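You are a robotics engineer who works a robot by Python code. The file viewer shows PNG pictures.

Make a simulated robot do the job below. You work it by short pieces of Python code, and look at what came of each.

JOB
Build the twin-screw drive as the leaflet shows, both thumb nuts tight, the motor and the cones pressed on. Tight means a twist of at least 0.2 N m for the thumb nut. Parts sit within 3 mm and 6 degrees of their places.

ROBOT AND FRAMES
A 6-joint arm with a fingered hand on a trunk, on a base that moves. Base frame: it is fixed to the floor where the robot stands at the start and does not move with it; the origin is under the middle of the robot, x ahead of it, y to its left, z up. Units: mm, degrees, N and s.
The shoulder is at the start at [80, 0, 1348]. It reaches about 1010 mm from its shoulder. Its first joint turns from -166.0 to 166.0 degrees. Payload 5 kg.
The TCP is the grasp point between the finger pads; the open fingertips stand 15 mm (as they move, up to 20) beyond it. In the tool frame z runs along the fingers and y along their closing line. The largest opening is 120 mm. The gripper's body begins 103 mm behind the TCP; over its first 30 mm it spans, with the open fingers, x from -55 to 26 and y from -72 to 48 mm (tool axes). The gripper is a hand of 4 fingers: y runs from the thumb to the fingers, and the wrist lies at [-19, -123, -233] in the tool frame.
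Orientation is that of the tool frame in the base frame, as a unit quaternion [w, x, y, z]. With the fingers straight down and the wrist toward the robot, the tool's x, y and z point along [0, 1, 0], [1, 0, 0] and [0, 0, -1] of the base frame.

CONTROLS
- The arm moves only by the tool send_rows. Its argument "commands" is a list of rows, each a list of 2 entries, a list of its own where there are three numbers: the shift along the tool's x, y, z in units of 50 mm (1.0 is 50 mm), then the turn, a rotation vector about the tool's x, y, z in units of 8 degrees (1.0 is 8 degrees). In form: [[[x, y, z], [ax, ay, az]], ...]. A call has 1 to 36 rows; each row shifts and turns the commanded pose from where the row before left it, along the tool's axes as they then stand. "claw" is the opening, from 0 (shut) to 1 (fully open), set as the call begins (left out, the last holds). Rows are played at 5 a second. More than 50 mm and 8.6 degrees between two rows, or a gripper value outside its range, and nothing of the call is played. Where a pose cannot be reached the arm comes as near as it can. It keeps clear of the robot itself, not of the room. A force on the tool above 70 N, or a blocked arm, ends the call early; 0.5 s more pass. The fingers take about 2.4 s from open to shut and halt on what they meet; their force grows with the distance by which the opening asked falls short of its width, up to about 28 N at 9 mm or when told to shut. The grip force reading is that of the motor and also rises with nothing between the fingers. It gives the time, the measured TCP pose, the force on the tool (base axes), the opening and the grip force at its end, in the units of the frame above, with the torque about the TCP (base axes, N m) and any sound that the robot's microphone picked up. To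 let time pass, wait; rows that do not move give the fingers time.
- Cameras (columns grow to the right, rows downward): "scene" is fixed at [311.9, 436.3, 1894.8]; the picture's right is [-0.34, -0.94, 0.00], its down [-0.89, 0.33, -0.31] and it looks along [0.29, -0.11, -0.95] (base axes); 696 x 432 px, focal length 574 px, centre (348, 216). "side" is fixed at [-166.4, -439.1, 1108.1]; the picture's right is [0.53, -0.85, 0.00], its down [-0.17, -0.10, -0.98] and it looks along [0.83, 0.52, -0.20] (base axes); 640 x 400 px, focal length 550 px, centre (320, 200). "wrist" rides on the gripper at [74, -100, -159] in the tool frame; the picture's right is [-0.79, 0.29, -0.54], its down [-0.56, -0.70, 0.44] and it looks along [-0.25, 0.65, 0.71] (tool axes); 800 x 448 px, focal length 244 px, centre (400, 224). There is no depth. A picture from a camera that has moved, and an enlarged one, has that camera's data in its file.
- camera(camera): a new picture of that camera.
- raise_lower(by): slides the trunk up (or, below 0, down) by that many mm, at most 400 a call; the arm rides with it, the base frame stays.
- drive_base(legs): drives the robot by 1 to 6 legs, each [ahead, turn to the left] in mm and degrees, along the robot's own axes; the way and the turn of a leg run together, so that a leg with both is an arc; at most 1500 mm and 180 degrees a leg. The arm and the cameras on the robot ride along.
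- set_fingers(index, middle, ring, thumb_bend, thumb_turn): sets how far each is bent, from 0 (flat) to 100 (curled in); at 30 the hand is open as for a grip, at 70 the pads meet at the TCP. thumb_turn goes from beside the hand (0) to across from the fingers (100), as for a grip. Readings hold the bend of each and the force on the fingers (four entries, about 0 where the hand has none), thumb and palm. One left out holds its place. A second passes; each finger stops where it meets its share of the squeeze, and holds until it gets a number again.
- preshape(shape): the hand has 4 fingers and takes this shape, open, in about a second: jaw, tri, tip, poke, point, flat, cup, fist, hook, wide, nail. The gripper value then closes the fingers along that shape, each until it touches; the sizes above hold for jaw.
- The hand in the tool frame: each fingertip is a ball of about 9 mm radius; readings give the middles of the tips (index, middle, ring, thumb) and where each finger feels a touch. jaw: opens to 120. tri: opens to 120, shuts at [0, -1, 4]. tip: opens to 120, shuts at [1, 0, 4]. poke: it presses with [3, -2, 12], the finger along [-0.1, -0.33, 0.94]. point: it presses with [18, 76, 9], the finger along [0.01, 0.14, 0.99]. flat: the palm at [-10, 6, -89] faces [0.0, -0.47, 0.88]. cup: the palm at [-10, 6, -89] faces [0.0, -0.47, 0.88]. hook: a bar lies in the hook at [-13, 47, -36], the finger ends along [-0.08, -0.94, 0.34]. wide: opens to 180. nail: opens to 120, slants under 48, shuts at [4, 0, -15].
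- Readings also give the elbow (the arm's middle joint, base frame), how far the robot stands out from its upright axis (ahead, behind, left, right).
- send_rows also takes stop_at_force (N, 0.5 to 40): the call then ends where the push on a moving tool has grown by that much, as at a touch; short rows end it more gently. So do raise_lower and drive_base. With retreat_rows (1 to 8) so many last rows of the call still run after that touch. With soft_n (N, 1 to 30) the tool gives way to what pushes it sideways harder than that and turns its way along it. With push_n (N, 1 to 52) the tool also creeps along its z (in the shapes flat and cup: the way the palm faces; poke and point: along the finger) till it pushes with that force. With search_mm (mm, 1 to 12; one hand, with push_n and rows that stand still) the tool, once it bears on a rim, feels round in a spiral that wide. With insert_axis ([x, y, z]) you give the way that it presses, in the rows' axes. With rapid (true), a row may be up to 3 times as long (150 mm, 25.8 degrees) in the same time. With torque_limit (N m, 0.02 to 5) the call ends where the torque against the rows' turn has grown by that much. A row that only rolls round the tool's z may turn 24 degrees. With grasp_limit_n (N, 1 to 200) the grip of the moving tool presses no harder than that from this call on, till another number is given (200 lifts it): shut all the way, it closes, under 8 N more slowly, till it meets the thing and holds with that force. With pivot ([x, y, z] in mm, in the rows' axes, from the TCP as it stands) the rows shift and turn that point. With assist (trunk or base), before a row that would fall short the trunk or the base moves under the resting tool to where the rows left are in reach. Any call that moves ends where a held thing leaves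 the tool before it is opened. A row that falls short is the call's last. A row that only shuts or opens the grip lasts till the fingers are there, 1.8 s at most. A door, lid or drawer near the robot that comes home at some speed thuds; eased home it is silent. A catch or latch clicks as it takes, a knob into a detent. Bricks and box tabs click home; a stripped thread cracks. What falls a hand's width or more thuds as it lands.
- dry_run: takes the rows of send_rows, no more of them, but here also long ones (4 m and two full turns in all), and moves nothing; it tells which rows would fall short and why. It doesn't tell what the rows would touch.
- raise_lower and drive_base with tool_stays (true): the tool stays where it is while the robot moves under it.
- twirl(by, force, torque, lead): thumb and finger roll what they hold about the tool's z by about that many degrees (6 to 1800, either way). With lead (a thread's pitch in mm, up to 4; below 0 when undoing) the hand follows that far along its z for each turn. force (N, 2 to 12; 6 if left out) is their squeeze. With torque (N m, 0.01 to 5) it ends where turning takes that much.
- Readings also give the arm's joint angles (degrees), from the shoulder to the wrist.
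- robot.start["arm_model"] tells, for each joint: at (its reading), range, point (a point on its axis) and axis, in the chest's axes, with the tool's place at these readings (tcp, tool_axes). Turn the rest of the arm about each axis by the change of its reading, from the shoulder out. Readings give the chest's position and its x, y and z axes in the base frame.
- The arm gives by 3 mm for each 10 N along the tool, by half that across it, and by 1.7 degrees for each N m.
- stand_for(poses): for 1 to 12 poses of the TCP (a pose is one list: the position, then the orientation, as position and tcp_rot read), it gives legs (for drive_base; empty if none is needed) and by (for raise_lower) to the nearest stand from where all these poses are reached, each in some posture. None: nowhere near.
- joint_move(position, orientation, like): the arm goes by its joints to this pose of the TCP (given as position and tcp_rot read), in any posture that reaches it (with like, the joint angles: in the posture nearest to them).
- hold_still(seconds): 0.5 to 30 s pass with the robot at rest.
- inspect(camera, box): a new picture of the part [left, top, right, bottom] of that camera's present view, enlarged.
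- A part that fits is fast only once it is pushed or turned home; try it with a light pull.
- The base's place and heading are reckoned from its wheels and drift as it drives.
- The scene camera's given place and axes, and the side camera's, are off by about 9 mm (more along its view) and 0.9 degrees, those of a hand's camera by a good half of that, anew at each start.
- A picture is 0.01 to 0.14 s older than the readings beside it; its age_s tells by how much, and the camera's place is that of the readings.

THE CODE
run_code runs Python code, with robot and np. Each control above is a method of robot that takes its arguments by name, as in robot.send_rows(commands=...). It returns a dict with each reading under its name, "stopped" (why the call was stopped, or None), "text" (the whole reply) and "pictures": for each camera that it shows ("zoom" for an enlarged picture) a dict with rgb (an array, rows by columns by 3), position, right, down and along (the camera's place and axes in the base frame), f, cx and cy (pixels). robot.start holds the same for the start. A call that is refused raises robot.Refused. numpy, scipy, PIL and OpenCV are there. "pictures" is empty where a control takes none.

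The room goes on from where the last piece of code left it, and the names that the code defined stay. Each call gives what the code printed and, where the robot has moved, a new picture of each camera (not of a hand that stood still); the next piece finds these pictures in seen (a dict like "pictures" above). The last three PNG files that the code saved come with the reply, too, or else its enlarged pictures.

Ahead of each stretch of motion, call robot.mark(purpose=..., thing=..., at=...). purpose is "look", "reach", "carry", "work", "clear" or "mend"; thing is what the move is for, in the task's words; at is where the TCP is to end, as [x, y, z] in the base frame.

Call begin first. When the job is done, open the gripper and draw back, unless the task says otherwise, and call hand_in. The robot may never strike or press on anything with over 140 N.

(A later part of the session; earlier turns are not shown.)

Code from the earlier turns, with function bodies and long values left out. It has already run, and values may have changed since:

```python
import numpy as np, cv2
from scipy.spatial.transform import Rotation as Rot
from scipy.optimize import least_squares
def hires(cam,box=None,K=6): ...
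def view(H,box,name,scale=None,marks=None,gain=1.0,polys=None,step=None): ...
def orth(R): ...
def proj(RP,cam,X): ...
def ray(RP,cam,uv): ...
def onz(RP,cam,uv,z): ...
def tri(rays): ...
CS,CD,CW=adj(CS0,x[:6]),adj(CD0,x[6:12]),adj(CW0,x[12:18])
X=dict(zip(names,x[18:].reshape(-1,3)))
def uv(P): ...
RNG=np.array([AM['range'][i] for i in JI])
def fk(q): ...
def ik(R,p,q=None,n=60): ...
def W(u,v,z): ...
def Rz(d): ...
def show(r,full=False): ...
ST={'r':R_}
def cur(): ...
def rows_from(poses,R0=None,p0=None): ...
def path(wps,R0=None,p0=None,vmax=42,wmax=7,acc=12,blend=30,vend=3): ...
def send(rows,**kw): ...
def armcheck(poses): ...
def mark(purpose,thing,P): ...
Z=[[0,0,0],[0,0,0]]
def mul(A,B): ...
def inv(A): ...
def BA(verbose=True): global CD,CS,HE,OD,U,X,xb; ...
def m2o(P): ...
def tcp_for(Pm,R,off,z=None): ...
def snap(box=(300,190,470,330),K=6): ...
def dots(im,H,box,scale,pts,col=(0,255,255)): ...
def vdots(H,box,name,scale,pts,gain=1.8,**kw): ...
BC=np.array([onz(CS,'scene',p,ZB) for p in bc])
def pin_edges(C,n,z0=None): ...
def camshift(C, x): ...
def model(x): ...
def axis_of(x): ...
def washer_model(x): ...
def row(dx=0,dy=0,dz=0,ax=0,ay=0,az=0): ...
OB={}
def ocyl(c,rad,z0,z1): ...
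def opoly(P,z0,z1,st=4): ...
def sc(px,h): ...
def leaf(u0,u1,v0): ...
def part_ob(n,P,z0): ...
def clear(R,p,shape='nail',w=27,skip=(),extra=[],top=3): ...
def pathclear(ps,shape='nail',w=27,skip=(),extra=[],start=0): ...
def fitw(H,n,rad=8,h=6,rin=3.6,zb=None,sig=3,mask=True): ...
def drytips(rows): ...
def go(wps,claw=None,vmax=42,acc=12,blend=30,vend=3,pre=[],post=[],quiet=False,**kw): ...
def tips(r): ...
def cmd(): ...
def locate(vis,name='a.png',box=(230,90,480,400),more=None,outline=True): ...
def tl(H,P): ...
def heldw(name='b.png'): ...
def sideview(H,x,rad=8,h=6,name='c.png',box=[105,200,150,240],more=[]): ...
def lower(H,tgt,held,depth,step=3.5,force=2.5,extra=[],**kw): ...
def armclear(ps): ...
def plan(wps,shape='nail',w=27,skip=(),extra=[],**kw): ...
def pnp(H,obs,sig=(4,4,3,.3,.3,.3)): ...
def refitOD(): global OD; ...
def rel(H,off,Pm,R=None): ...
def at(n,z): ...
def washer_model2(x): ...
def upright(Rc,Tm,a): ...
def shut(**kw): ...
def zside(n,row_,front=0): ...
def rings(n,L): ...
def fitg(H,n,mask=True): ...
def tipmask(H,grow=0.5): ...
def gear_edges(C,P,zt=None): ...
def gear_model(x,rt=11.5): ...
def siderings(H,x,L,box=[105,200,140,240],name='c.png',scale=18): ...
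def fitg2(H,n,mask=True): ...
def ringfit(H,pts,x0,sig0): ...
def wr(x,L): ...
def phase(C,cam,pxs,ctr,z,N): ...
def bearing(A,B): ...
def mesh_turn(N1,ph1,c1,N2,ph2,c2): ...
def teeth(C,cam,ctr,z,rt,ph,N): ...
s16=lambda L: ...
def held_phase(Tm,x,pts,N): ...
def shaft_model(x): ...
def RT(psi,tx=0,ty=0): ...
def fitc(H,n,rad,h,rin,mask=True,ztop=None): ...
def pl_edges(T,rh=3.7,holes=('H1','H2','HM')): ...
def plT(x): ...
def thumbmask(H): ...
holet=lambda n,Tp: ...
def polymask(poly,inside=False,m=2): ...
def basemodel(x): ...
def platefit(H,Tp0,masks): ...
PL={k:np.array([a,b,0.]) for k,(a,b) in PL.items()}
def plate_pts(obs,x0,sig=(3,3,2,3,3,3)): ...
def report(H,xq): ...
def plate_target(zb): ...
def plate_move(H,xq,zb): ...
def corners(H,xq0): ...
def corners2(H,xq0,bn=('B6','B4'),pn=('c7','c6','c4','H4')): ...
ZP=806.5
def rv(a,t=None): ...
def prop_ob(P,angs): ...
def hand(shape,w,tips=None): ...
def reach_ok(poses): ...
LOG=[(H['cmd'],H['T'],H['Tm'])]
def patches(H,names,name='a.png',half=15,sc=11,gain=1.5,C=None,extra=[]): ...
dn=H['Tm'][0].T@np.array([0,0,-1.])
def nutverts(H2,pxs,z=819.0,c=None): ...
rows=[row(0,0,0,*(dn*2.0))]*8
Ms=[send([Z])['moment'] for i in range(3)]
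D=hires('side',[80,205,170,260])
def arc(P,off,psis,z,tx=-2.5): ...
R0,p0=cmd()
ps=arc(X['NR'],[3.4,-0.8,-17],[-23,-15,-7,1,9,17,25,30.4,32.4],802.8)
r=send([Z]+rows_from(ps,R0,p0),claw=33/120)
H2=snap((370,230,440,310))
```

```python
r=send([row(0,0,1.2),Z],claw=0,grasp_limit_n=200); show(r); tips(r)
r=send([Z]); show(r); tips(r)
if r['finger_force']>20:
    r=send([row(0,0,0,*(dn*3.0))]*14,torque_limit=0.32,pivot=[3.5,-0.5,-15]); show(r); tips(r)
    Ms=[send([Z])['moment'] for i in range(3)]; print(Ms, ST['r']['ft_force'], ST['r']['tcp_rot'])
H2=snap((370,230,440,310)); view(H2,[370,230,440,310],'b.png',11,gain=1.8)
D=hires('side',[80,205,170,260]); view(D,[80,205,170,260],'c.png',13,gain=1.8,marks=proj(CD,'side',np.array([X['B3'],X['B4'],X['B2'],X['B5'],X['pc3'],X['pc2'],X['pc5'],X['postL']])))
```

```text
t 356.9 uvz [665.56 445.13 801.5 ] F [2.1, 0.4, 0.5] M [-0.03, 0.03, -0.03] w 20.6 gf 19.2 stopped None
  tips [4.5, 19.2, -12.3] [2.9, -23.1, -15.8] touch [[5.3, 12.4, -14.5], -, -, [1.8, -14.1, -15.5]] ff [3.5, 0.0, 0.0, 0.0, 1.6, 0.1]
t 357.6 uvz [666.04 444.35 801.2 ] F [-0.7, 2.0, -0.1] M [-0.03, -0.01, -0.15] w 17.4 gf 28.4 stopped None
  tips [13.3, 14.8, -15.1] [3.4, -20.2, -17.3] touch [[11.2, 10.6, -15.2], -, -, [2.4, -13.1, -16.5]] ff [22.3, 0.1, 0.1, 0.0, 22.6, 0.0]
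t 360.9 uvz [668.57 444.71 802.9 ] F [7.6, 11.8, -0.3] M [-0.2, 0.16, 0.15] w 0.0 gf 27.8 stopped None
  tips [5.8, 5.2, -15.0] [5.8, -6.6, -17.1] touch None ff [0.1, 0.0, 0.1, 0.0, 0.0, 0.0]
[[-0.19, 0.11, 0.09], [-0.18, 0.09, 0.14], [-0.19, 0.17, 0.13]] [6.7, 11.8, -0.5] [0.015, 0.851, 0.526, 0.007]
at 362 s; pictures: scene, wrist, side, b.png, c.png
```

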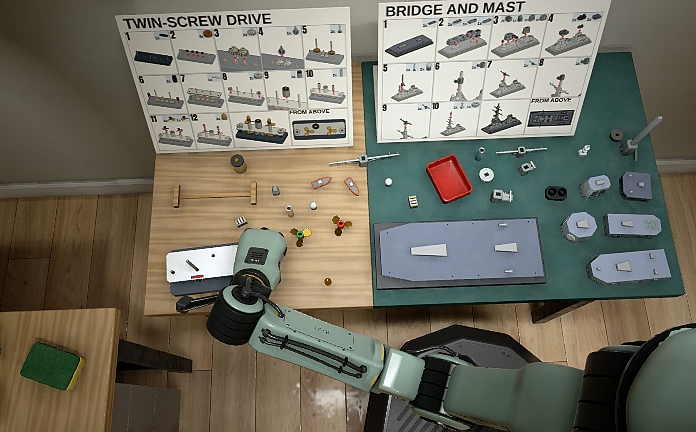

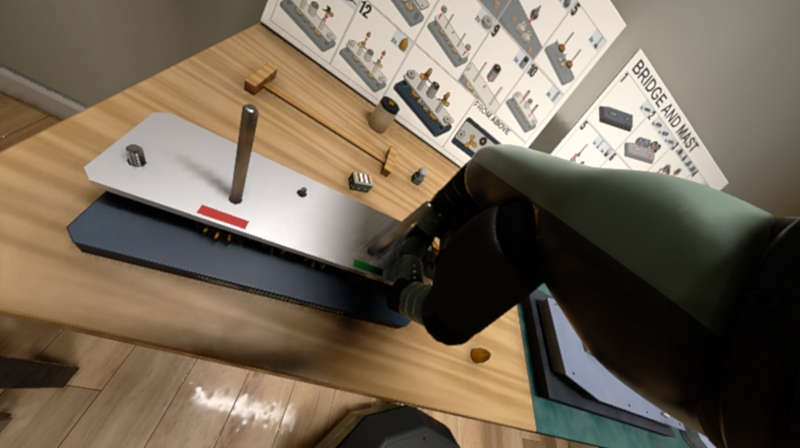

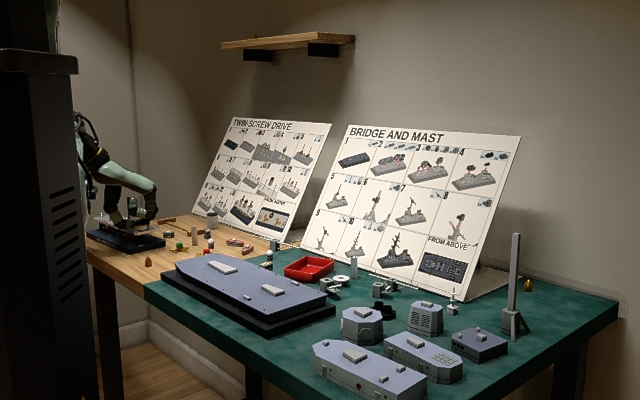

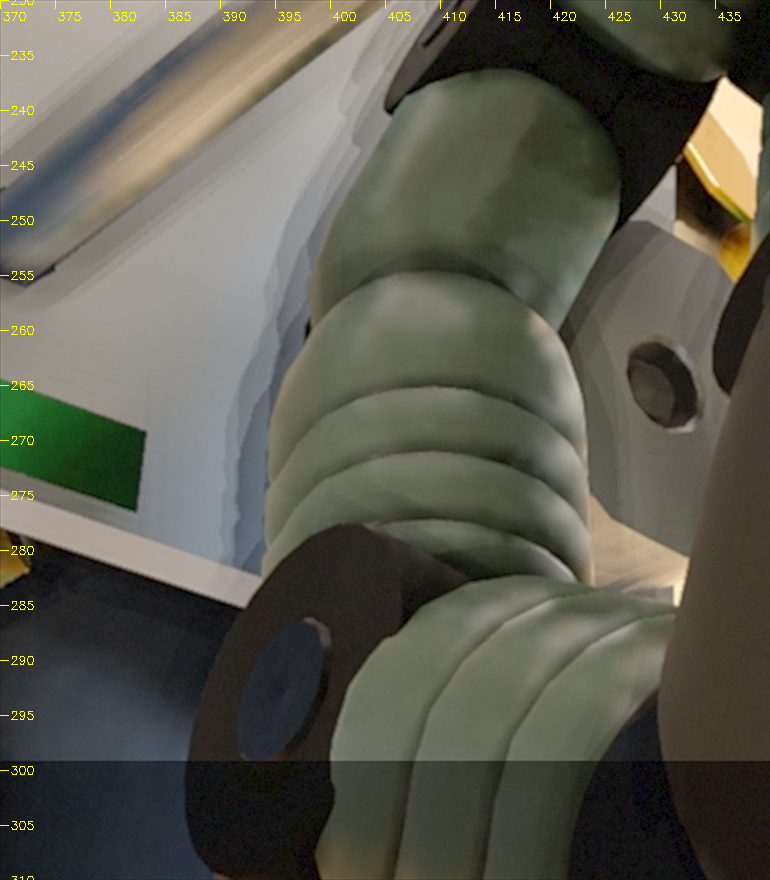

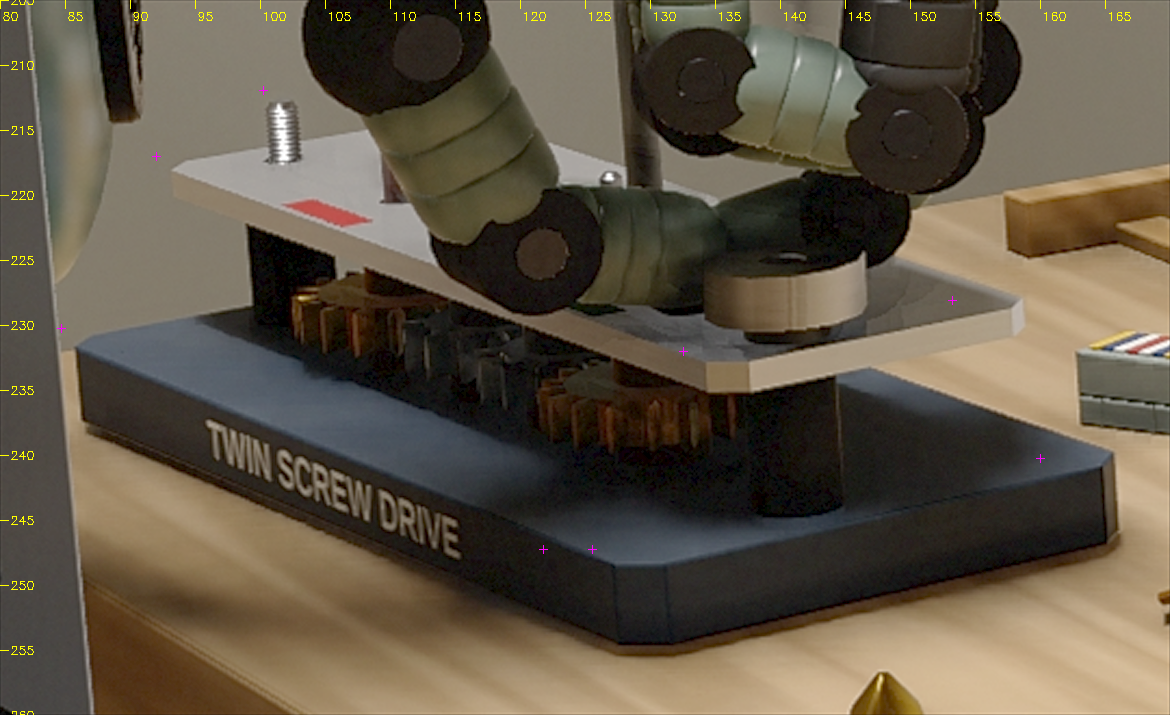

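```python
mark('mend','thumb nut',cur()[1])
r=send([row(2.5,0,0),Z,Z,Z],claw=34/120,grasp_limit_n=18); show(r); tips(r)
H=snap((55,95,450,345),K=6)
view(H,[55,95,450,345],'a.png',3.4,gain=1.6)
view(H,[390,235,450,300],'b.png',12,gain=1.8)
S=hires('scene',[150,235,290,305]); view(S,[150,235,290,305],'c.png',9,gain=1.3,marks=proj(CS,'scene',np.array([X['B%d'%i] for i in range(8)]+[X['postL']])))
```

```text
t 363.4 uvz [666.01 444.25 801.5 ] F [0.2, -0.1, 0.5] M [-0.03, 0.01, 0.02] w 35.9 gf 0.0 stopped None
  tips [3.3, 26.8, -13.7] [3.3, -26.7, -16.4] touch None ff [0.1, 0.1, 0.0, 0.1, 0.0, 0.0]
at 363 s; pictures: scene, wrist, side, a.png, b.png, c.png
```

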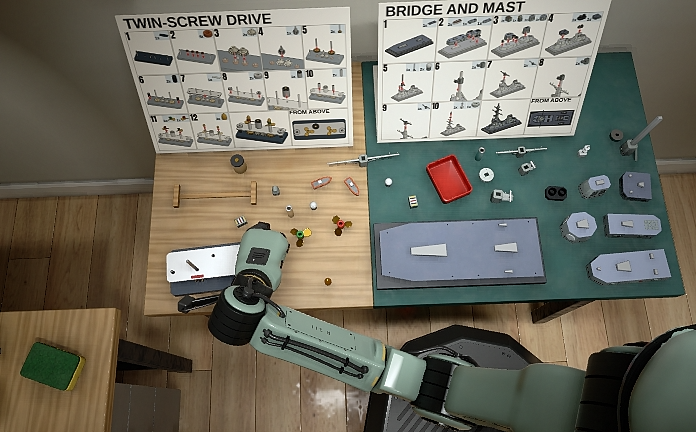

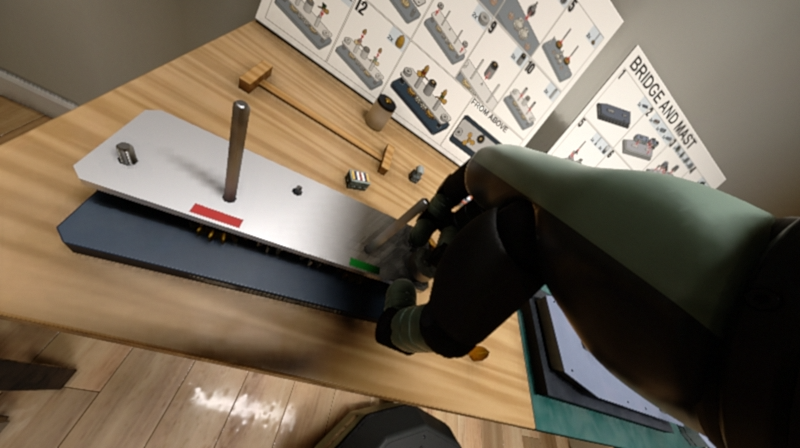

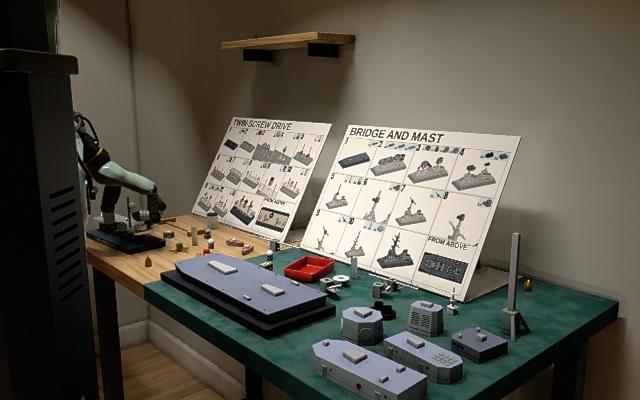

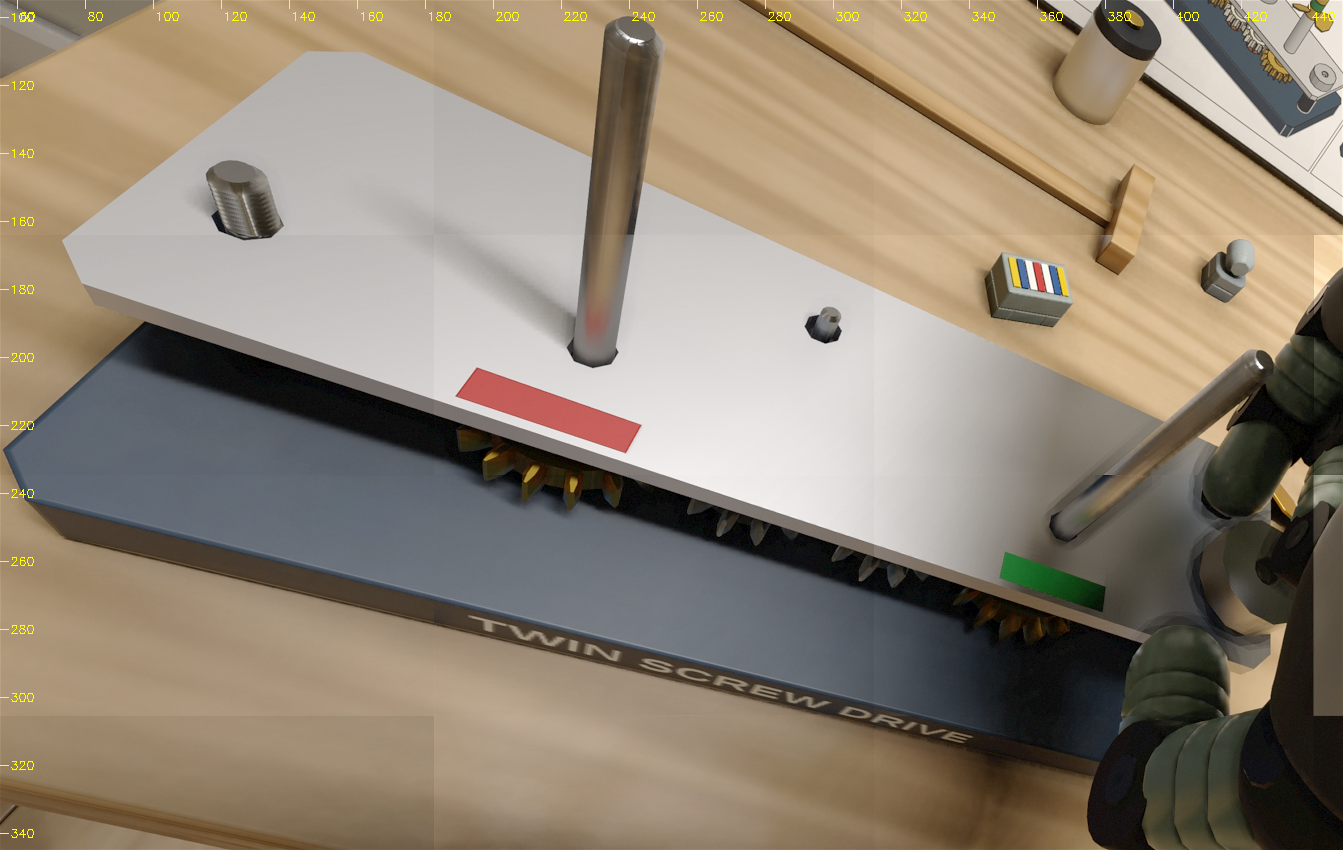

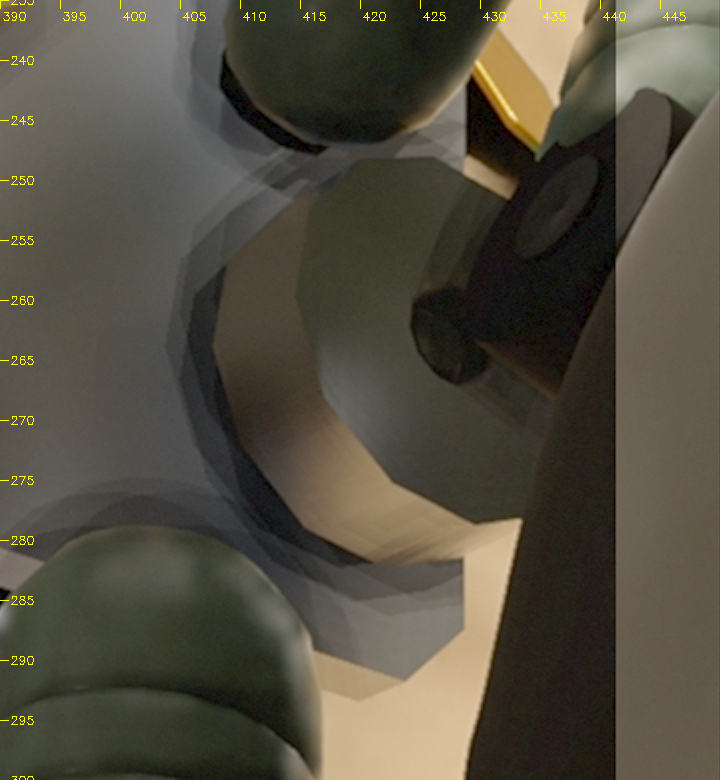

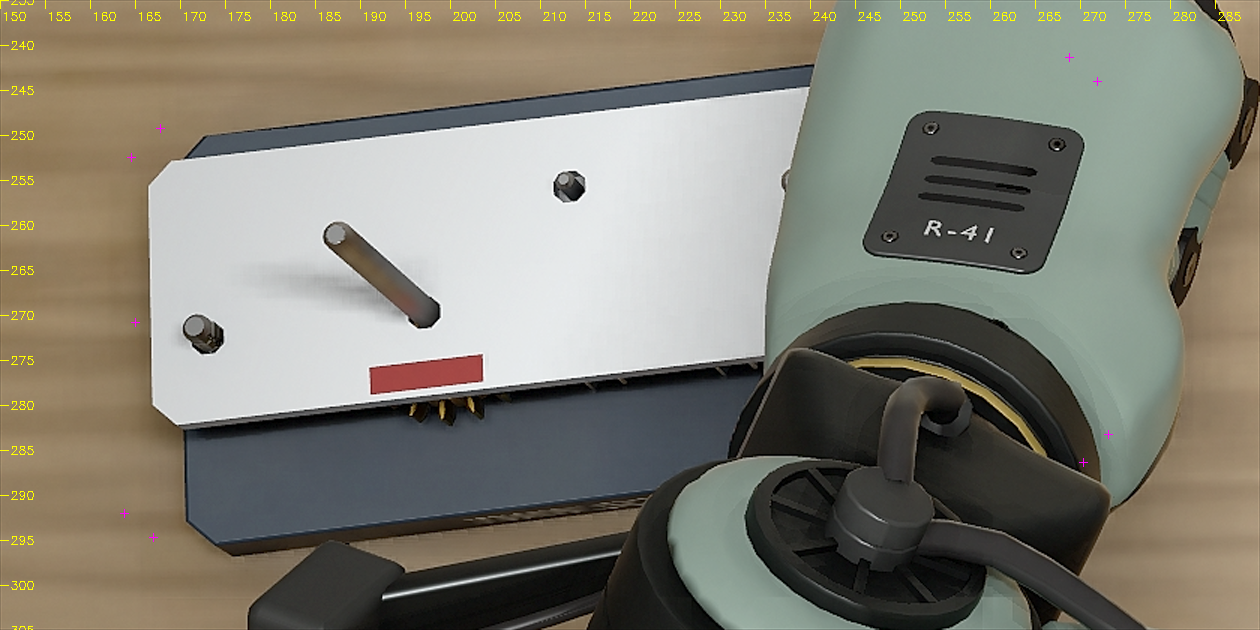

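```python
ASM=['B%d'%i for i in range(8)]+['p'+n for n in PL]+['postL','postR','P1','P2','P3','P4','PM','T1','T4','TM','NR']
ASMOB=['base','postL','P1','P2','P3','P4','PM','postR','wA','wB','wD','wC','g1','g2','pinion','shA','shB','spA','spB','plate2']
def asm_T(x):
    c=(X['postL']+X['postR'])/2; R=Rz(x[2]); return R,c-R@c+np.array([x[0],x[1],0])
def asm_fit(H,w,sc,sd,fixed={}):
    def res(x):
        T=asm_T(x); f=lambda o:np.array([T[1]+T[0]@X[n] for n in o]); out=[x[3:]/np.array([2,2,2,.3,.3,.3])]
        C=camshift(H['C'],x[3:])
        if w: out.append(((proj(C,'wrist',f(w))-np.array(list(w.values())))/0.35).ravel())
        if fixed: out.append(((proj(C,'wrist',np.array([X[n] for n in fixed]))-np.array(list(fixed.values())))/0.35).ravel())
        if sc: out.append(((proj(CS,'scene',f(sc))-np.array(list(sc.values())))/0.2).ravel())
        if sd: out.append(((proj(CD,'side',f(sd))+[0.15,0.1]-np.array(list(sd.values())))/0.2).ravel())
        return np.concatenate(out)
    s=least_squares(res,np.zeros(9),loss='soft_l1'); print(s.x,s.fun[6:].round(1)); return s.x
def asm_apply(H,x):
    global BC
    T=asm_T(x)
    for n in ASM: X[n]=T[1]+T[0]@X[n]
    for n in ASMOB: OB[n]=T[1]+OB[n]@T[0].T
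    BC=np.array([X['B%d'%i] for i in range(8)])
    H['C2']=camshift(H['C'],x[3:]); H['Tm']=mul(H['C2'],inv(HE)); H['cmd']=cmd()
patches(H,[],extra=[(70,233),(123,146),(299,188),(240,104),(425,201),(428,263),(389,102),(80,172)])
```

```text
Traceback (most recent call last):
  File "code157", line 22, in <module>
    patches(H,[],extra=[(70,233),(123,146),(299,188),(240,104),(425,201),(428,263),(389,102),(80,172)])
    ~~~~~~~^^^^^^^^^^^^^^^^^^^^^^^^^^^^^^^^^^^^^^^^^^^^^^^^^^^^^^^^^^^^^^^^^^^^^^^^^^^^^^^^^^^^^^^^^^^^
  File "code141", line 10, in patches
    pp=list(proj(H['C'] if C is None else C,'wrist',np.array([X[n] for n in names])))+[np.array(e,float) for e in extra]
            ~~~~^^^^^^^^^^^^^^^^^^^^^^^^^^^^^^^^^^^^^^^^^^^^^^^^^^^^^^^^^^^^^^^^^^^^
  File "code9", line 20, in proj
    R,p=RP; c=(np.asarray(X,float)-p)@R; W,H=SZ[cam]
               ~~~~~~~~~~~~~~~~~~~^~
ValueError: operands could not be broadcast together with shapes (0,) (3,)
at 363 s; pictures: none, as the robot has not moved
```

```python
patches(H,['motor'],extra=[(70,233),(123,146),(299,188),(240,109),(425,201),(428,263),(80,172)])
```

```text
at 363 s; pictures: a.png
```

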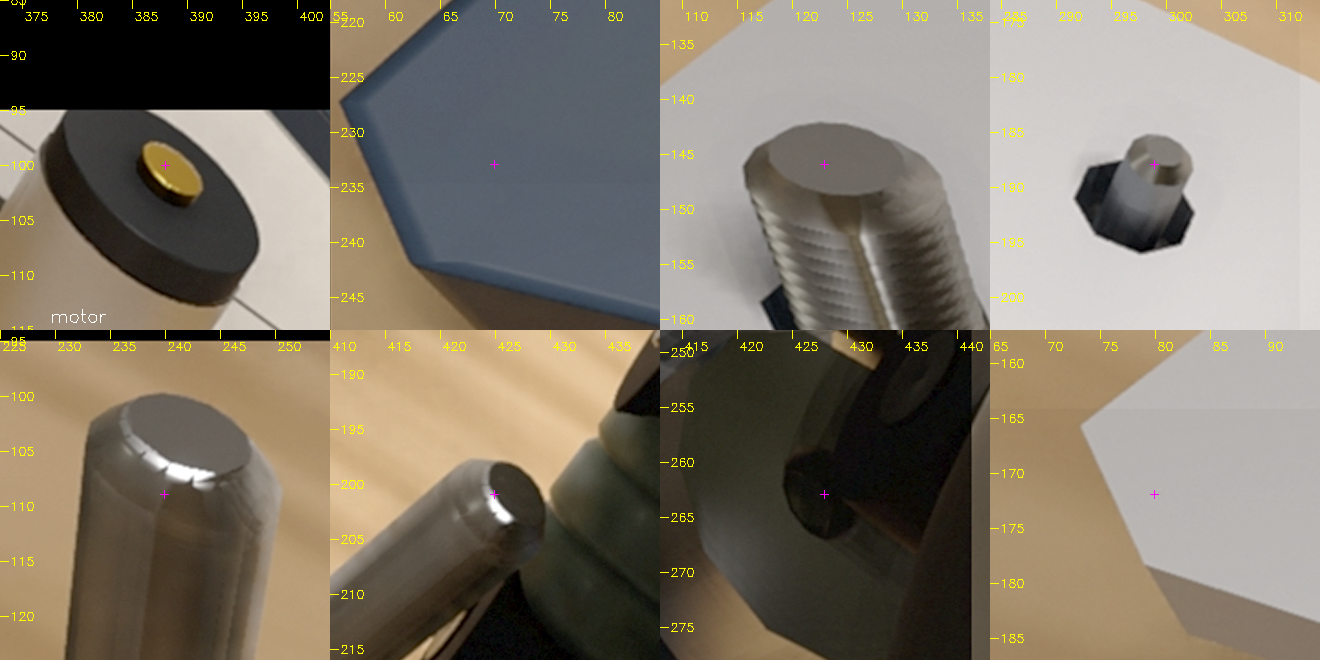

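```python
x=asm_fit(H,{'B6':(55.9,227.3),'B5':(62.3,241.9),'postL':(124.0,145.4),'TM':(299.2,187.0),'T1':(241.8,103.5),'T4':(426.8,200.8),'NR':(427.8,262.6)},
 {'B6':(170.6,292.8),'B0':(172.6,250.2),'postL':(171.8,271.2),'TM':(212.5,254.9)},{'B4':(127.3,248.4),'B3':(131.3,248.3),'B2':(164.8,240.8),'B5':(85.8,231.7),'postL':(101.6,213.0)},{'motor':(388.6,100.3)})
asm_apply(H,x); LOG.append((H['cmd'],H['T'],H['Tm']))
print({n:uv(X[n]) for n in ('postL','P1','PM','P4','postR')})
HH=dict(H); HH['C']=H['C2']
print(np.array(nutverts(HH,[(414.6,259.6),(416.6,267.8),(422.6,275.1),(429.6,278.6),(415.7,252.4),(419.8,248.3),(426.2,248.1)],c=(427.8,262.6)))-x[2])
print(tl(H,X['NR']), H['Tm'][1][2])
```

```text
[ -1.53 -12.05   2.29  -0.15   0.39  -0.29  -0.09  -0.08   0.14] [-0.7  0.2  5.4 -0.5 -3.5  1.7  1.4 -1.   0.2 -0.2  0.  -0.2 -0.8  0.4  0.2  0.2  0.4  0.4  1.  -0.5 -1.6  1.3  0.4  0.3  0.1 -1.2 -0.8 -0.9 -0.  -0.4  1.6
 -0.4  0.4  0. ]
{'postL': array([842.73, 430.27, 817.13]), 'P1': array([796.88, 434.43, 789.32]), 'PM': array([767.08, 460.96, 788.44]), 'P4': array([705.25, 442.36, 789.28]), 'postR': array([659.32, 446.3 , 817.2 ])}
[23.41 22.01 22.91 22.91 23.81 24.71 22.81]
[ -9.44   6.78 -18.2 ] 800.542358554025
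at 363 s; pictures: scene, wrist, side
```

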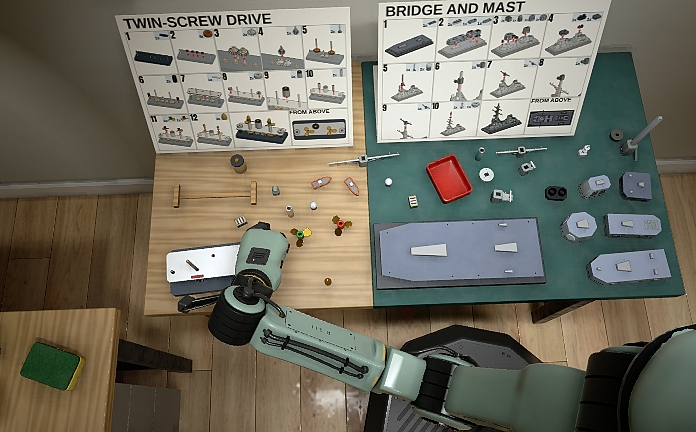

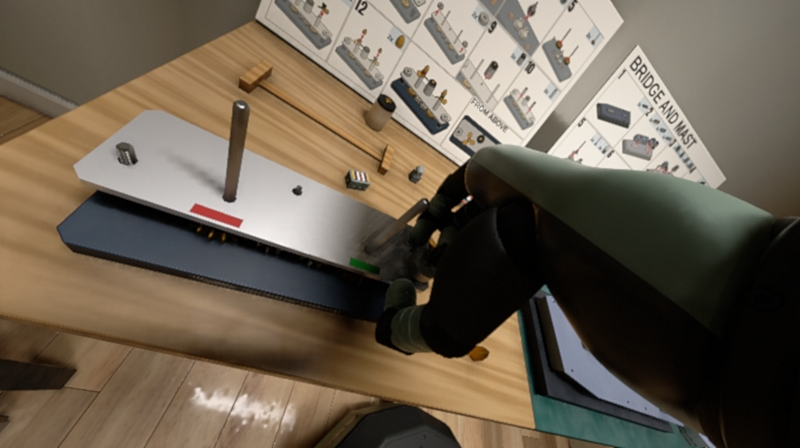

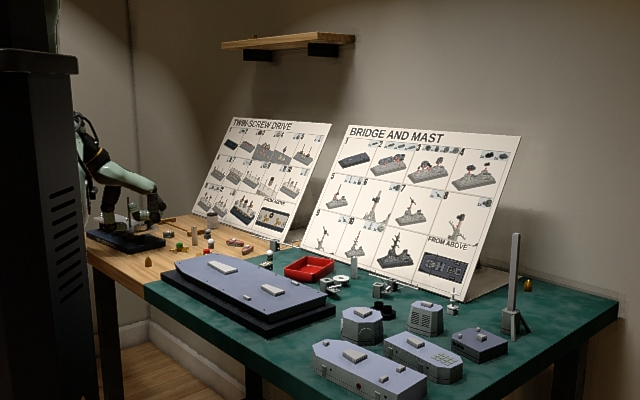

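```python
OB['nutA']=part_ob('nutA',X['postR'],ZP)
S=hires('scene',[570,105,680,205]); view(S,[570,105,680,205],'a.png',9,gain=1.5,marks=proj(CS,'scene',np.array([X['nutB'],X['mast'],X['coneB']])))
D=hires('side',[440,225,570,360]); view(D,[440,225,570,360],'c.png',7,gain=1.8,marks=proj(CD,'side',np.array([X['nutB'],X['mast'],X['coneB']])))
for n in ('mast','antenna','b1','b2','b3','b4','b5','leafR'):
    q=np.array([uv(p) for p in OB[n]]); print(n,q.min(0),q.max(0),len(q))
```

```text
mast [-119.85  636.66  760.3 ] [-72.93 686.66 908.39] 1688
antenna [ -1.8 655.  760.3] [ 18.2 675.  808.3] 371
b1 [-23.39 556.18 760.3 ] [ 28.52 608.09 822.3 ] 1292
b2 [-114.03  555.5   760.3 ] [-51.36 611.8  800.3 ] 900
b3 [ 13.23 462.48 760.3 ] [ 83.19 532.47 812.3 ] 1579
b4 [-117.96  477.72  760.3 ] [ -6.16 525.17 798.3 ] 917
b5 [-112.65  385.57  760.3 ] [ 36.8  445.83 796.3 ] 1225
leafR [ 16.  707.  763.3] [ 437.   903.  1025.1] 5285
at 363 s; pictures: a.png, c.png
```

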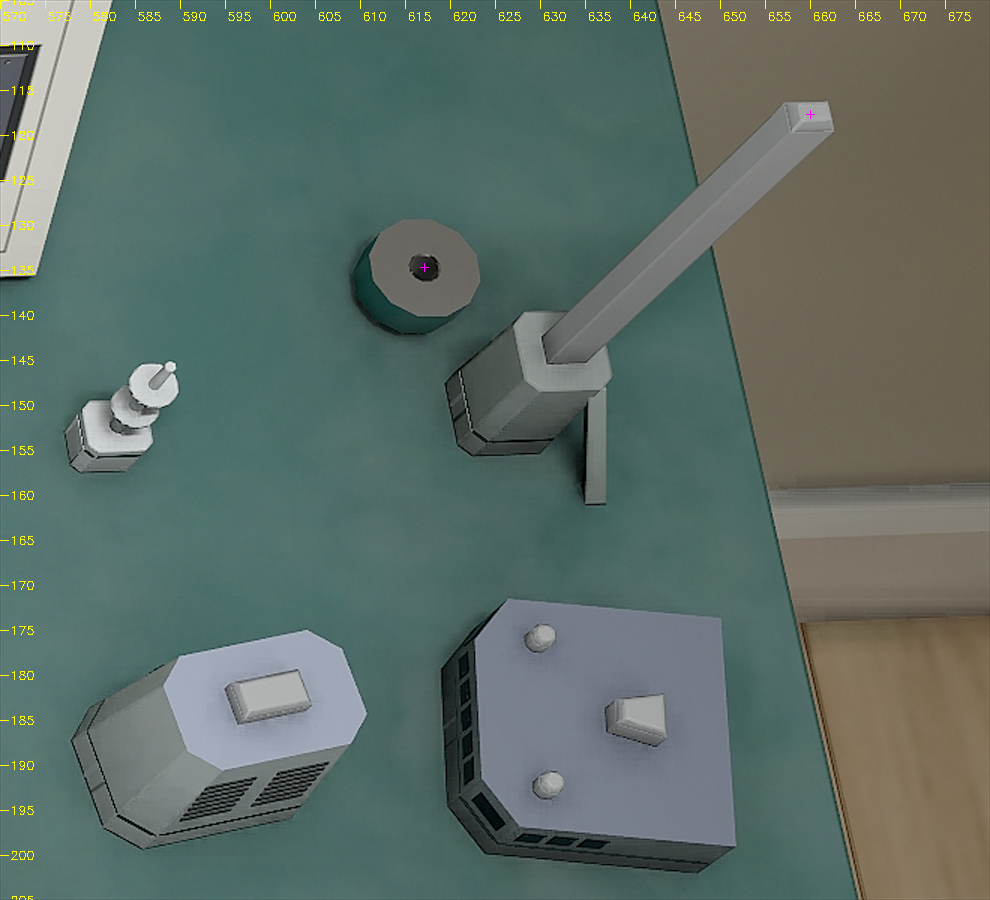

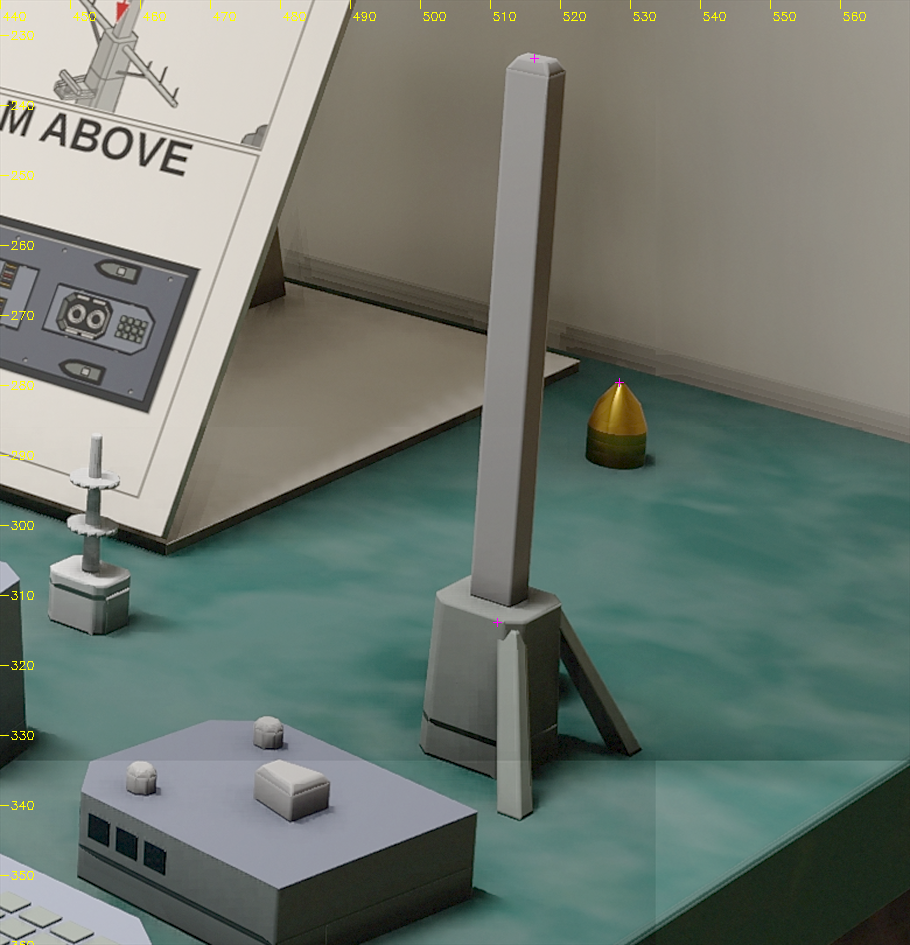

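```python
print([uv(onz(CS,'scene',p,760.5)) for p in [(622.5,155.6),(630.2,155.5),(620.5,153.5),(619.4,147.5),(636,160.8)]])
print([uv(onz(CS,'scene',p,798)) for p in [(628.5,139.6),(626.8,141.6),(628,146.6),(630,148.6),(636.5,148.3),(638,146.3)]])
print([uv(onz(CS,'scene',p,905)) for p in [(657.3,116.3),(662,116.3),(662.6,119.6),(657.9,119.7)]])
print(uv(onz(CD,'side',(530,332.5),760.5)),uv(onz(CD,'side',(513.5,341.7),760.5)), uv(tri([ray(CD,'side',(511.3,310.6)),ray(CS,'scene',(632.6,143.9))])))
```

```text
[array([-80.95, 660.97, 760.5 ]), array([-97.21, 660.58, 760.5 ]), array([-77.62, 665.95, 760.5 ]), array([-77.83, 679.91, 760.5 ]), array([-107.1 ,  647.99,  760.5 ])]
[array([-80.22, 680.14, 798.  ]), array([-75.89, 675.75, 798.  ]), array([-76.25, 664.41, 798.  ]), array([-79.5 , 659.77, 798.  ]), array([-92.91, 659.94, 798.  ]), array([-96.83, 664.31, 798.  ])]
[array([-85.34, 676.46, 905.  ]), array([-94.15, 676.12, 905.  ]), array([-93.86, 669.18, 905.  ]), array([-85.02, 669.31, 905.  ])]
[-108.34  692.88  760.5 ] [-107.88  648.02  760.5 ] [-88.74 671.71 794.09]
at 363 s; pictures: none, as the robot has not moved
```

```python
def seg(A,B,step=2): A=np.array(A,float);B=np.array(B,float); return [A+(B-A)*t for t in np.linspace(0,1,max(2,int(np.linalg.norm(B-A)/step)+1))]
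def prism(poly0,poly1,z0,z1,step=2.5):
    out=[]
    for t in np.linspace(0,1,int((z1-z0)/step)+1):
        P=np.array(poly0)*(1-t)+np.array(poly1)*t
        for i in range(len(P)): out+=[W(q[0],q[1],z0+(z1-z0)*t) for q in seg(P[i],P[(i+1)%len(P)],step)]
    return out
oc=lambda cu,cv,a,b,k:[(cu+a-k,cv+b),(cu+a,cv+b-k),(cu+a,cv-b+k),(cu+a-k,cv-b),(cu-a+k,cv-b),(cu-a,cv-b+k),(cu-a,cv+b-k),(cu-a+k,cv+b)]
m=prism(oc(-89,672.5,12.5,12.5,4),oc(-88.5,672,11.5,11.5,4),760.5,796)+prism(oc(-88.8,672.3,5.3,4.5,.5),oc(-88.8,672.3,5.3,4.5,.5),796,908.5)
for s in (648,694):
    for du,dv in ((2,2),(2,-2),(-2,2),(-2,-2)): m+=[W(*q) for q in seg((-108+du,s+dv,760.5),(-96+du,672+(s-672)*0.33+dv,793))]
OB['mast']=np.array(m)
def ikpath(R,p,q0,R0,p0,n=12):
    r=ST['r']; Rc=orth(np.array(r['chest axes']).T); c=np.array(r['chest position']); q=np.array(q0,float); mm=99
    w=Rot.from_matrix(R@R0.T).as_rotvec()
    for t in np.linspace(0,1,n)[1:]:
        Rt=Rot.from_rotvec(w*t).as_matrix()@R0; q,e,_=ik(Rc.T@Rt,Rc.T@(p0+(p-p0)*t-c),q); mm=min(mm,np.minimum(q-RNG[:,0],RNG[:,1]-q).min())
    return q,e,mm
Rs=RT(0,-2.5); ps_=tcp_for(X['nutB'],Rs,[3.5,-1.3,-18]); qs,e,mm=ikpath(Rs,ps_,[60,15,85,-10,-65,10],Rs,ps_); print(qs,e)
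for psi in list(range(-75,-20,10))+list(range(70,140,10)):
    best=[]
    for ty in ((-20,-30,-40,-50) if psi<0 else (0,10,20,30)):
        R1=RT(psi,-2.5,ty); pg=tcp_for(X['nutB'],R1,[3.5,-1.3,-16])+[0,0,3]
        q,e,mm=ikpath(R1,pg,qs,Rs,ps_)
        c=clear(R1,pg,'nail',34,skip=('nutB',),top=2); best.append((ty,c[0],round(float(mm))))
    print(psi,best,q.round(0))
```

```text
[ 86.55  23.56  71.7   26.31 -65.18 -43.95] 0.00024200983273203747
-75 [(-20, (-9.5, 'leafR', 17), 33), (-30, (-9.4, 'leafR', 18), 31), (-40, (-34.2, 'leafR', 16), 20), (-50, (-53.6, 'leafR', 16), -6)] [ 61.  60.  -4. -56. -83.  64.]
-65 [(-20, (-6.1, 'leafR', 17), 37), (-30, (-10.1, 'leafR', 18), 35), (-40, (-9.4, 'leafR', 16), 33), (-50, (-43.8, 'leafR', 16), -6)] [ 60.  59.  -4. -61. -77.  62.]
-55 [(-20, (-5.4, 'mast', 9), 43), (-30, (-5.8, 'leafR', 17), 40), (-40, (-9.8, 'leafR', 17), 38), (-50, (-17.9, 'leafR', 15), 31)] [ 59.  40.  33. -62. -78.  40.]
-45 [(-20, (-6.2, 'mast', 9), 48), (-30, (1.2, 'mast', 9), 46), (-40, (-0.2, 'leafR', 17), 44), (-50, (-16.8, 'leafR', 17), 42)] [ 60.  31.  50. -61. -73.  29.]
-35 [(-20, (-4.2, 'mast', 9), 51), (-30, (0.8, 'mast', 9), 51), (-40, (7.7, 'antenna', 2), 50), (-50, (-5.9, 'leafR', 14), 49)] [ 60.  25.  61. -59. -66.  19.]
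-25 [(-20, (-1.4, 'mast', 9), 51), (-30, (1.8, 'mast', 9), 51), (-40, (5.2, 'mast', 0), 51), (-50, (-3.4, 'leafR', 14), 52)] [ 62.  19.  69. -55. -58.   9.]
70 [(0, (-6.9, 'mast', 14), 5), (10, (-6.4, 'mast', 0), 13), (20, (-6.3, 'mast', 0), 2), (30, (-6.2, 'mast', 0), 2)] [  85.   62.    4.   25. -102. -103.]
80 [(0, (-2.0, 'mast', 14), -3), (10, (-1.1, 'mast', 0), 13), (20, (-1.2, 'mast', 0), 5), (30, (-1.2, 'mast', 0), 10)] [  83.   59.   12.   23. -101. -108.]
90 [(0, (2.2, 'mast', 14), -2), (10, (3.5, 'mast', 0), 11), (20, (3.4, 'mast', 0), 7), (30, (3.3, 'mast', 0), -5)] [  81.   51.   29.   17. -120. -112.]
100 [(0, (4.0, 'mast', 14), -9), (10, (8.0, 'mast', 0), 5), (20, (7.8, 'mast', 0), 0), (30, (7.7, 'mast', 0), -4)] [  79.   55.   19.   11. -119. -122.]
110 [(0, (4.9, 'mast', 14), 6), (10, (12.4, 'mast', 0), 7), (20, (12.2, 'mast', 0), -4), (30, (-6.1, 'wall', 16), -6)] [  77.   55.   20.    6. -121. -129.]
120 [(0, (4.9, 'mast', 14), -9), (10, (16.8, 'mast', 0), 9), (20, (7.1, 'leafR', 12), -1), (30, (-17.5, 'wall', 16), -9)] [  74.   51.   28.    1. -124. -136.]
130 [(0, (4.1, 'mast', 14), 9), (10, (16.5, 'mast', 3), -2), (20, (0.6, 'wall', 16), -1), (30, (-23.5, 'wall', 16), -7)] [  72.   66.   -5.   -4. -106. -143.]
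at 363 s; pictures: none, as the robot has not moved
```

```python
CM=cmd()
for psi in (95,100,105,110,115):
  for tx,ty in ((-2.5,4),(-2.5,7),(-2.5,10),(-5,7),(0,7)):
    R1=RT(psi,tx,ty); pg=tcp_for(X['nutB'],R1,[3.5,-1.3,-17.5])+[0,0,1]
    way=[(CM[0],CM[1]+[0,0,40]),(RT(15,-2.5),m2o(W(450,580,920))),(RT(60,-2.5),m2o(W(150,660,935))),(R1,pg+m2o(W(0,30,0))-m2o(W(0,0,0))+[0,0,165]),(R1,pg+[0,0,100]),(R1,pg)]
    ps=path(way,*CM,vmax=20,wmax=4,blend=10)
    a=armcheck(ps); t=robot.dry_run(commands=rows_from(way,*CM))['text'].split('\n')[0]
    print(psi,tx,ty,clear(R1,pg,'nail',34,skip=('nutB',),top=2),a['margin'],a['err'],a['q'],t[:110])
```

```text
95 -2.5 4 [(4.6, 'mast', 0), (28.6, 'antenna', 4)] -3.9 69.1 [  84.   53.   23.   24. -105. -131.] would fall short: row 4, 5, 6 (row 4: joint 5 at its end (1 is at the shoulder); short by 208.0 mm and 32.0 de
95 -2.5 7 [(4.5, 'mast', 0), (29.9, 'antenna', 4)] -4.3 77.0 [  83.   62.    3.   22.  -97. -133.] would fall short: row 4, 5, 6 (row 4: joint 5 at its end (1 is at the shoulder); short by 214.0 mm and 34.0 de
95 -2.5 10 [(4.4, 'mast', 0), (31.4, 'antenna', 4)] -4.7 83.2 [  83.   63.    2.   21.  -98. -132.] would fall short: row 4, 5, 6 (row 4: joint 5 at its end (1 is at the shoulder); short by 217.0 mm and 34.0 de
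95 -5 7 [(3.9, 'mast', 0), (31.5, 'antenna', 4)] -4.2 84.2 [  84.   56.   16.   24. -105. -131.] would fall short: row 4, 5, 6 (row 4: joint 5 at its end (1 is at the shoulder); short by 213.0 mm and 33.0 de
95 0 7 [(5.0, 'mast', 0), (28.6, 'antenna', 4)] -4.5 71.3 [  83.   56.   18.   21. -103. -130.] would fall short: row 4, 5, 6 (row 4: joint 5 at its end (1 is at the shoulder); short by 216.0 mm and 34.0 de
100 -2.5 4 [(6.8, 'mast', 0), (25.6, 'antenna', 4)] -4.7 75.0 [  83.   57.   16.   22. -103. -137.] would fall short: row 4, 5, 6 (row 4: joint 5 at its end (1 is at the shoulder); short by 215.0 mm and 37.0 de
100 -2.5 7 [(6.7, 'mast', 0), (26.8, 'antenna', 4)] -5.1 81.4 [  83.   61.    6.   20.  -99. -136.] would fall short: row 4, 5, 6 (row 4: joint 5 at its end (1 is at the shoulder); short by 217.0 mm and 38.0 de
100 -2.5 10 [(6.6, 'mast', 0), (27.9, 'antenna', 4)] -6.3 83.5 [  82.   52.   27.   19. -111. -131.] would fall short: row 4, 5, 6 (row 4: joint 5 at its end (1 is at the shoulder); short by 218.0 mm and 39.0 de
100 -5 7 [(6.2, 'mast', 0), (28.5, 'antenna', 4)] -6.6 81.1 [  83.   51.   29.   22. -112. -132.] would fall short: row 4, 5, 6 (row 4: joint 5 at its end (1 is at the shoulder); short by 216.0 mm and 38.0 de
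100 0 7 [(7.2, 'mast', 0), (25.2, 'antenna', 4)] -5.3 73.5 [  82.   60.    9.   19.  -99. -135.] would fall short: row 4, 5, 6 (row 4: joint 5 at its end (1 is at the shoulder); short by 217.0 mm and 39.0 de
105 -2.5 4 [(9.1, 'mast', 0), (23.3, 'antenna', 4)] -5.6 73.2 [  82.   51.   28.   20. -110. -138.] would fall short: row 4, 5, 6 (row 4: joint 5 at its end (1 is at the shoulder); short by 217.0 mm and 43.0 de
105 -2.5 7 [(9.0, 'mast', 0), (24.1, 'antenna', 4)] -7.0 78.5 [  82.   51.   29.   19. -112. -136.] would fall short: row 4, 5, 6 (row 4: joint 5 at its end (1 is at the shoulder); short by 218.0 mm and 43.0 de
105 -2.5 10 [(8.8, 'mast', 0), (25.0, 'antenna', 4)] -6.3 90.0 [  81.   56.   19.   17. -110. -136.] would fall short: row 4, 5, 6 (row 4: joint 5 at its end (1 is at the shoulder); short by 219.0 mm and 43.0 de
105 -5 7 [(8.5, 'mast', 0), (26.0, 'antenna', 4)] -5.9 90.4 [  82.   54.   22.   19. -111. -138.] would fall short: row 4, 5, 6 (row 4: joint 5 at its end (1 is at the shoulder); short by 217.0 mm and 43.0 de
105 0 7 [(9.4, 'mast', 0), (22.5, 'antenna', 4)] -6.0 77.4 [  81.   56.   18.   17. -105. -138.] would fall short: row 4, 5, 6 (row 4: joint 5 at its end (1 is at the shoulder); short by 218.0 mm and 43.0 de
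110 -2.5 4 [(11.3, 'mast', 0), (21.8, 'antenna', 4)] -6.3 80.0 [  82.   54.   23.   18. -110. -143.] would fall short: row 4, 5, 6 (row 4: joint 5 at its end (1 is at the shoulder); short by 218.0 mm and 48.0 de
110 -2.5 7 [(11.2, 'mast', 0), (22.3, 'antenna', 4)] -6.6 86.1 [  81.   57.   16.   16. -107. -143.] would fall short: row 4, 5, 6 (row 4: joint 5 at its end (1 is at the shoulder); short by 219.0 mm and 48.0 de
110 -2.5 10 [(11.1, 'mast', 0), (22.8, 'antenna', 4)] -6.9 92.1 [  80.   61.    8.   14. -104. -142.] would fall short: row 4, 5, 6 (row 4: joint 5 at its end (1 is at the shoulder); short by 220.0 mm and 48.0 de
110 -5 7 [(10.7, 'mast', 0), (24.2, 'antenna', 4)] -7.3 93.3 [  81.   55.   21.   17. -112. -142.] would fall short: row 4, 5, 6 (row 4: joint 5 at its end (1 is at the shoulder); short by 218.0 mm and 48.0 de
110 0 7 [(11.7, 'mast', 0), (20.5, 'antenna', 4)] -6.8 78.1 [  80.   54.   22.   15. -109. -141.] would fall short: row 4, 5, 6 (row 4: joint 5 at its end (1 is at the shoulder); short by 220.0 mm and 48.0 de
115 -2.5 4 [(12.2, 'mast', 14), (21.0, 'antenna', 4)] -7.1 81.5 [  81.   60.   10.   15. -103. -149.] would fall short: row 4, 5, 6 (row 4: joint 5 at its end (1 is at the shoulder); short by 220.0 mm and 52.0 de
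115 -2.5 7 [(13.4, 'mast', 0), (21.2, 'antenna', 4)] -10.0 83.7 [  80.   52.   28.   14. -114. -145.] would fall short: row 4, 5, 6 (row 4: joint 5 at its end (1 is at the shoulder); short by 220.0 mm and 52.0 de
115 -2.5 10 [(13.3, 'mast', 0), (20.8, 'leafR', 12)] -7.7 93.3 [  79.   56.   20.   12. -112. -144.] would fall short: row 4, 5, 6 (row 4: joint 5 at its end (1 is at the shoulder); short by 220.0 mm and 54.0 de
115 -5 7 [(13.0, 'mast', 0), (23.2, 'antenna', 4)] -8.2 95.8 [  80.   55.   20.   15. -113. -146.] would fall short: row 4, 5, 6 (row 4: joint 5 at its end (1 is at the shoulder); short by 219.0 mm and 52.0 de
115 0 7 [(13.9, 'mast', 0), (19.5, 'antenna', 4)] -7.5 79.3 [  80.   54.   23.   13. -111. -145.] would fall short: row 4, 5, 6 (row 4: joint 5 at its end (1 is at the shoulder); short by 221.0 mm and 53.0 de
at 363 s; pictures: scene, wrist, side
```

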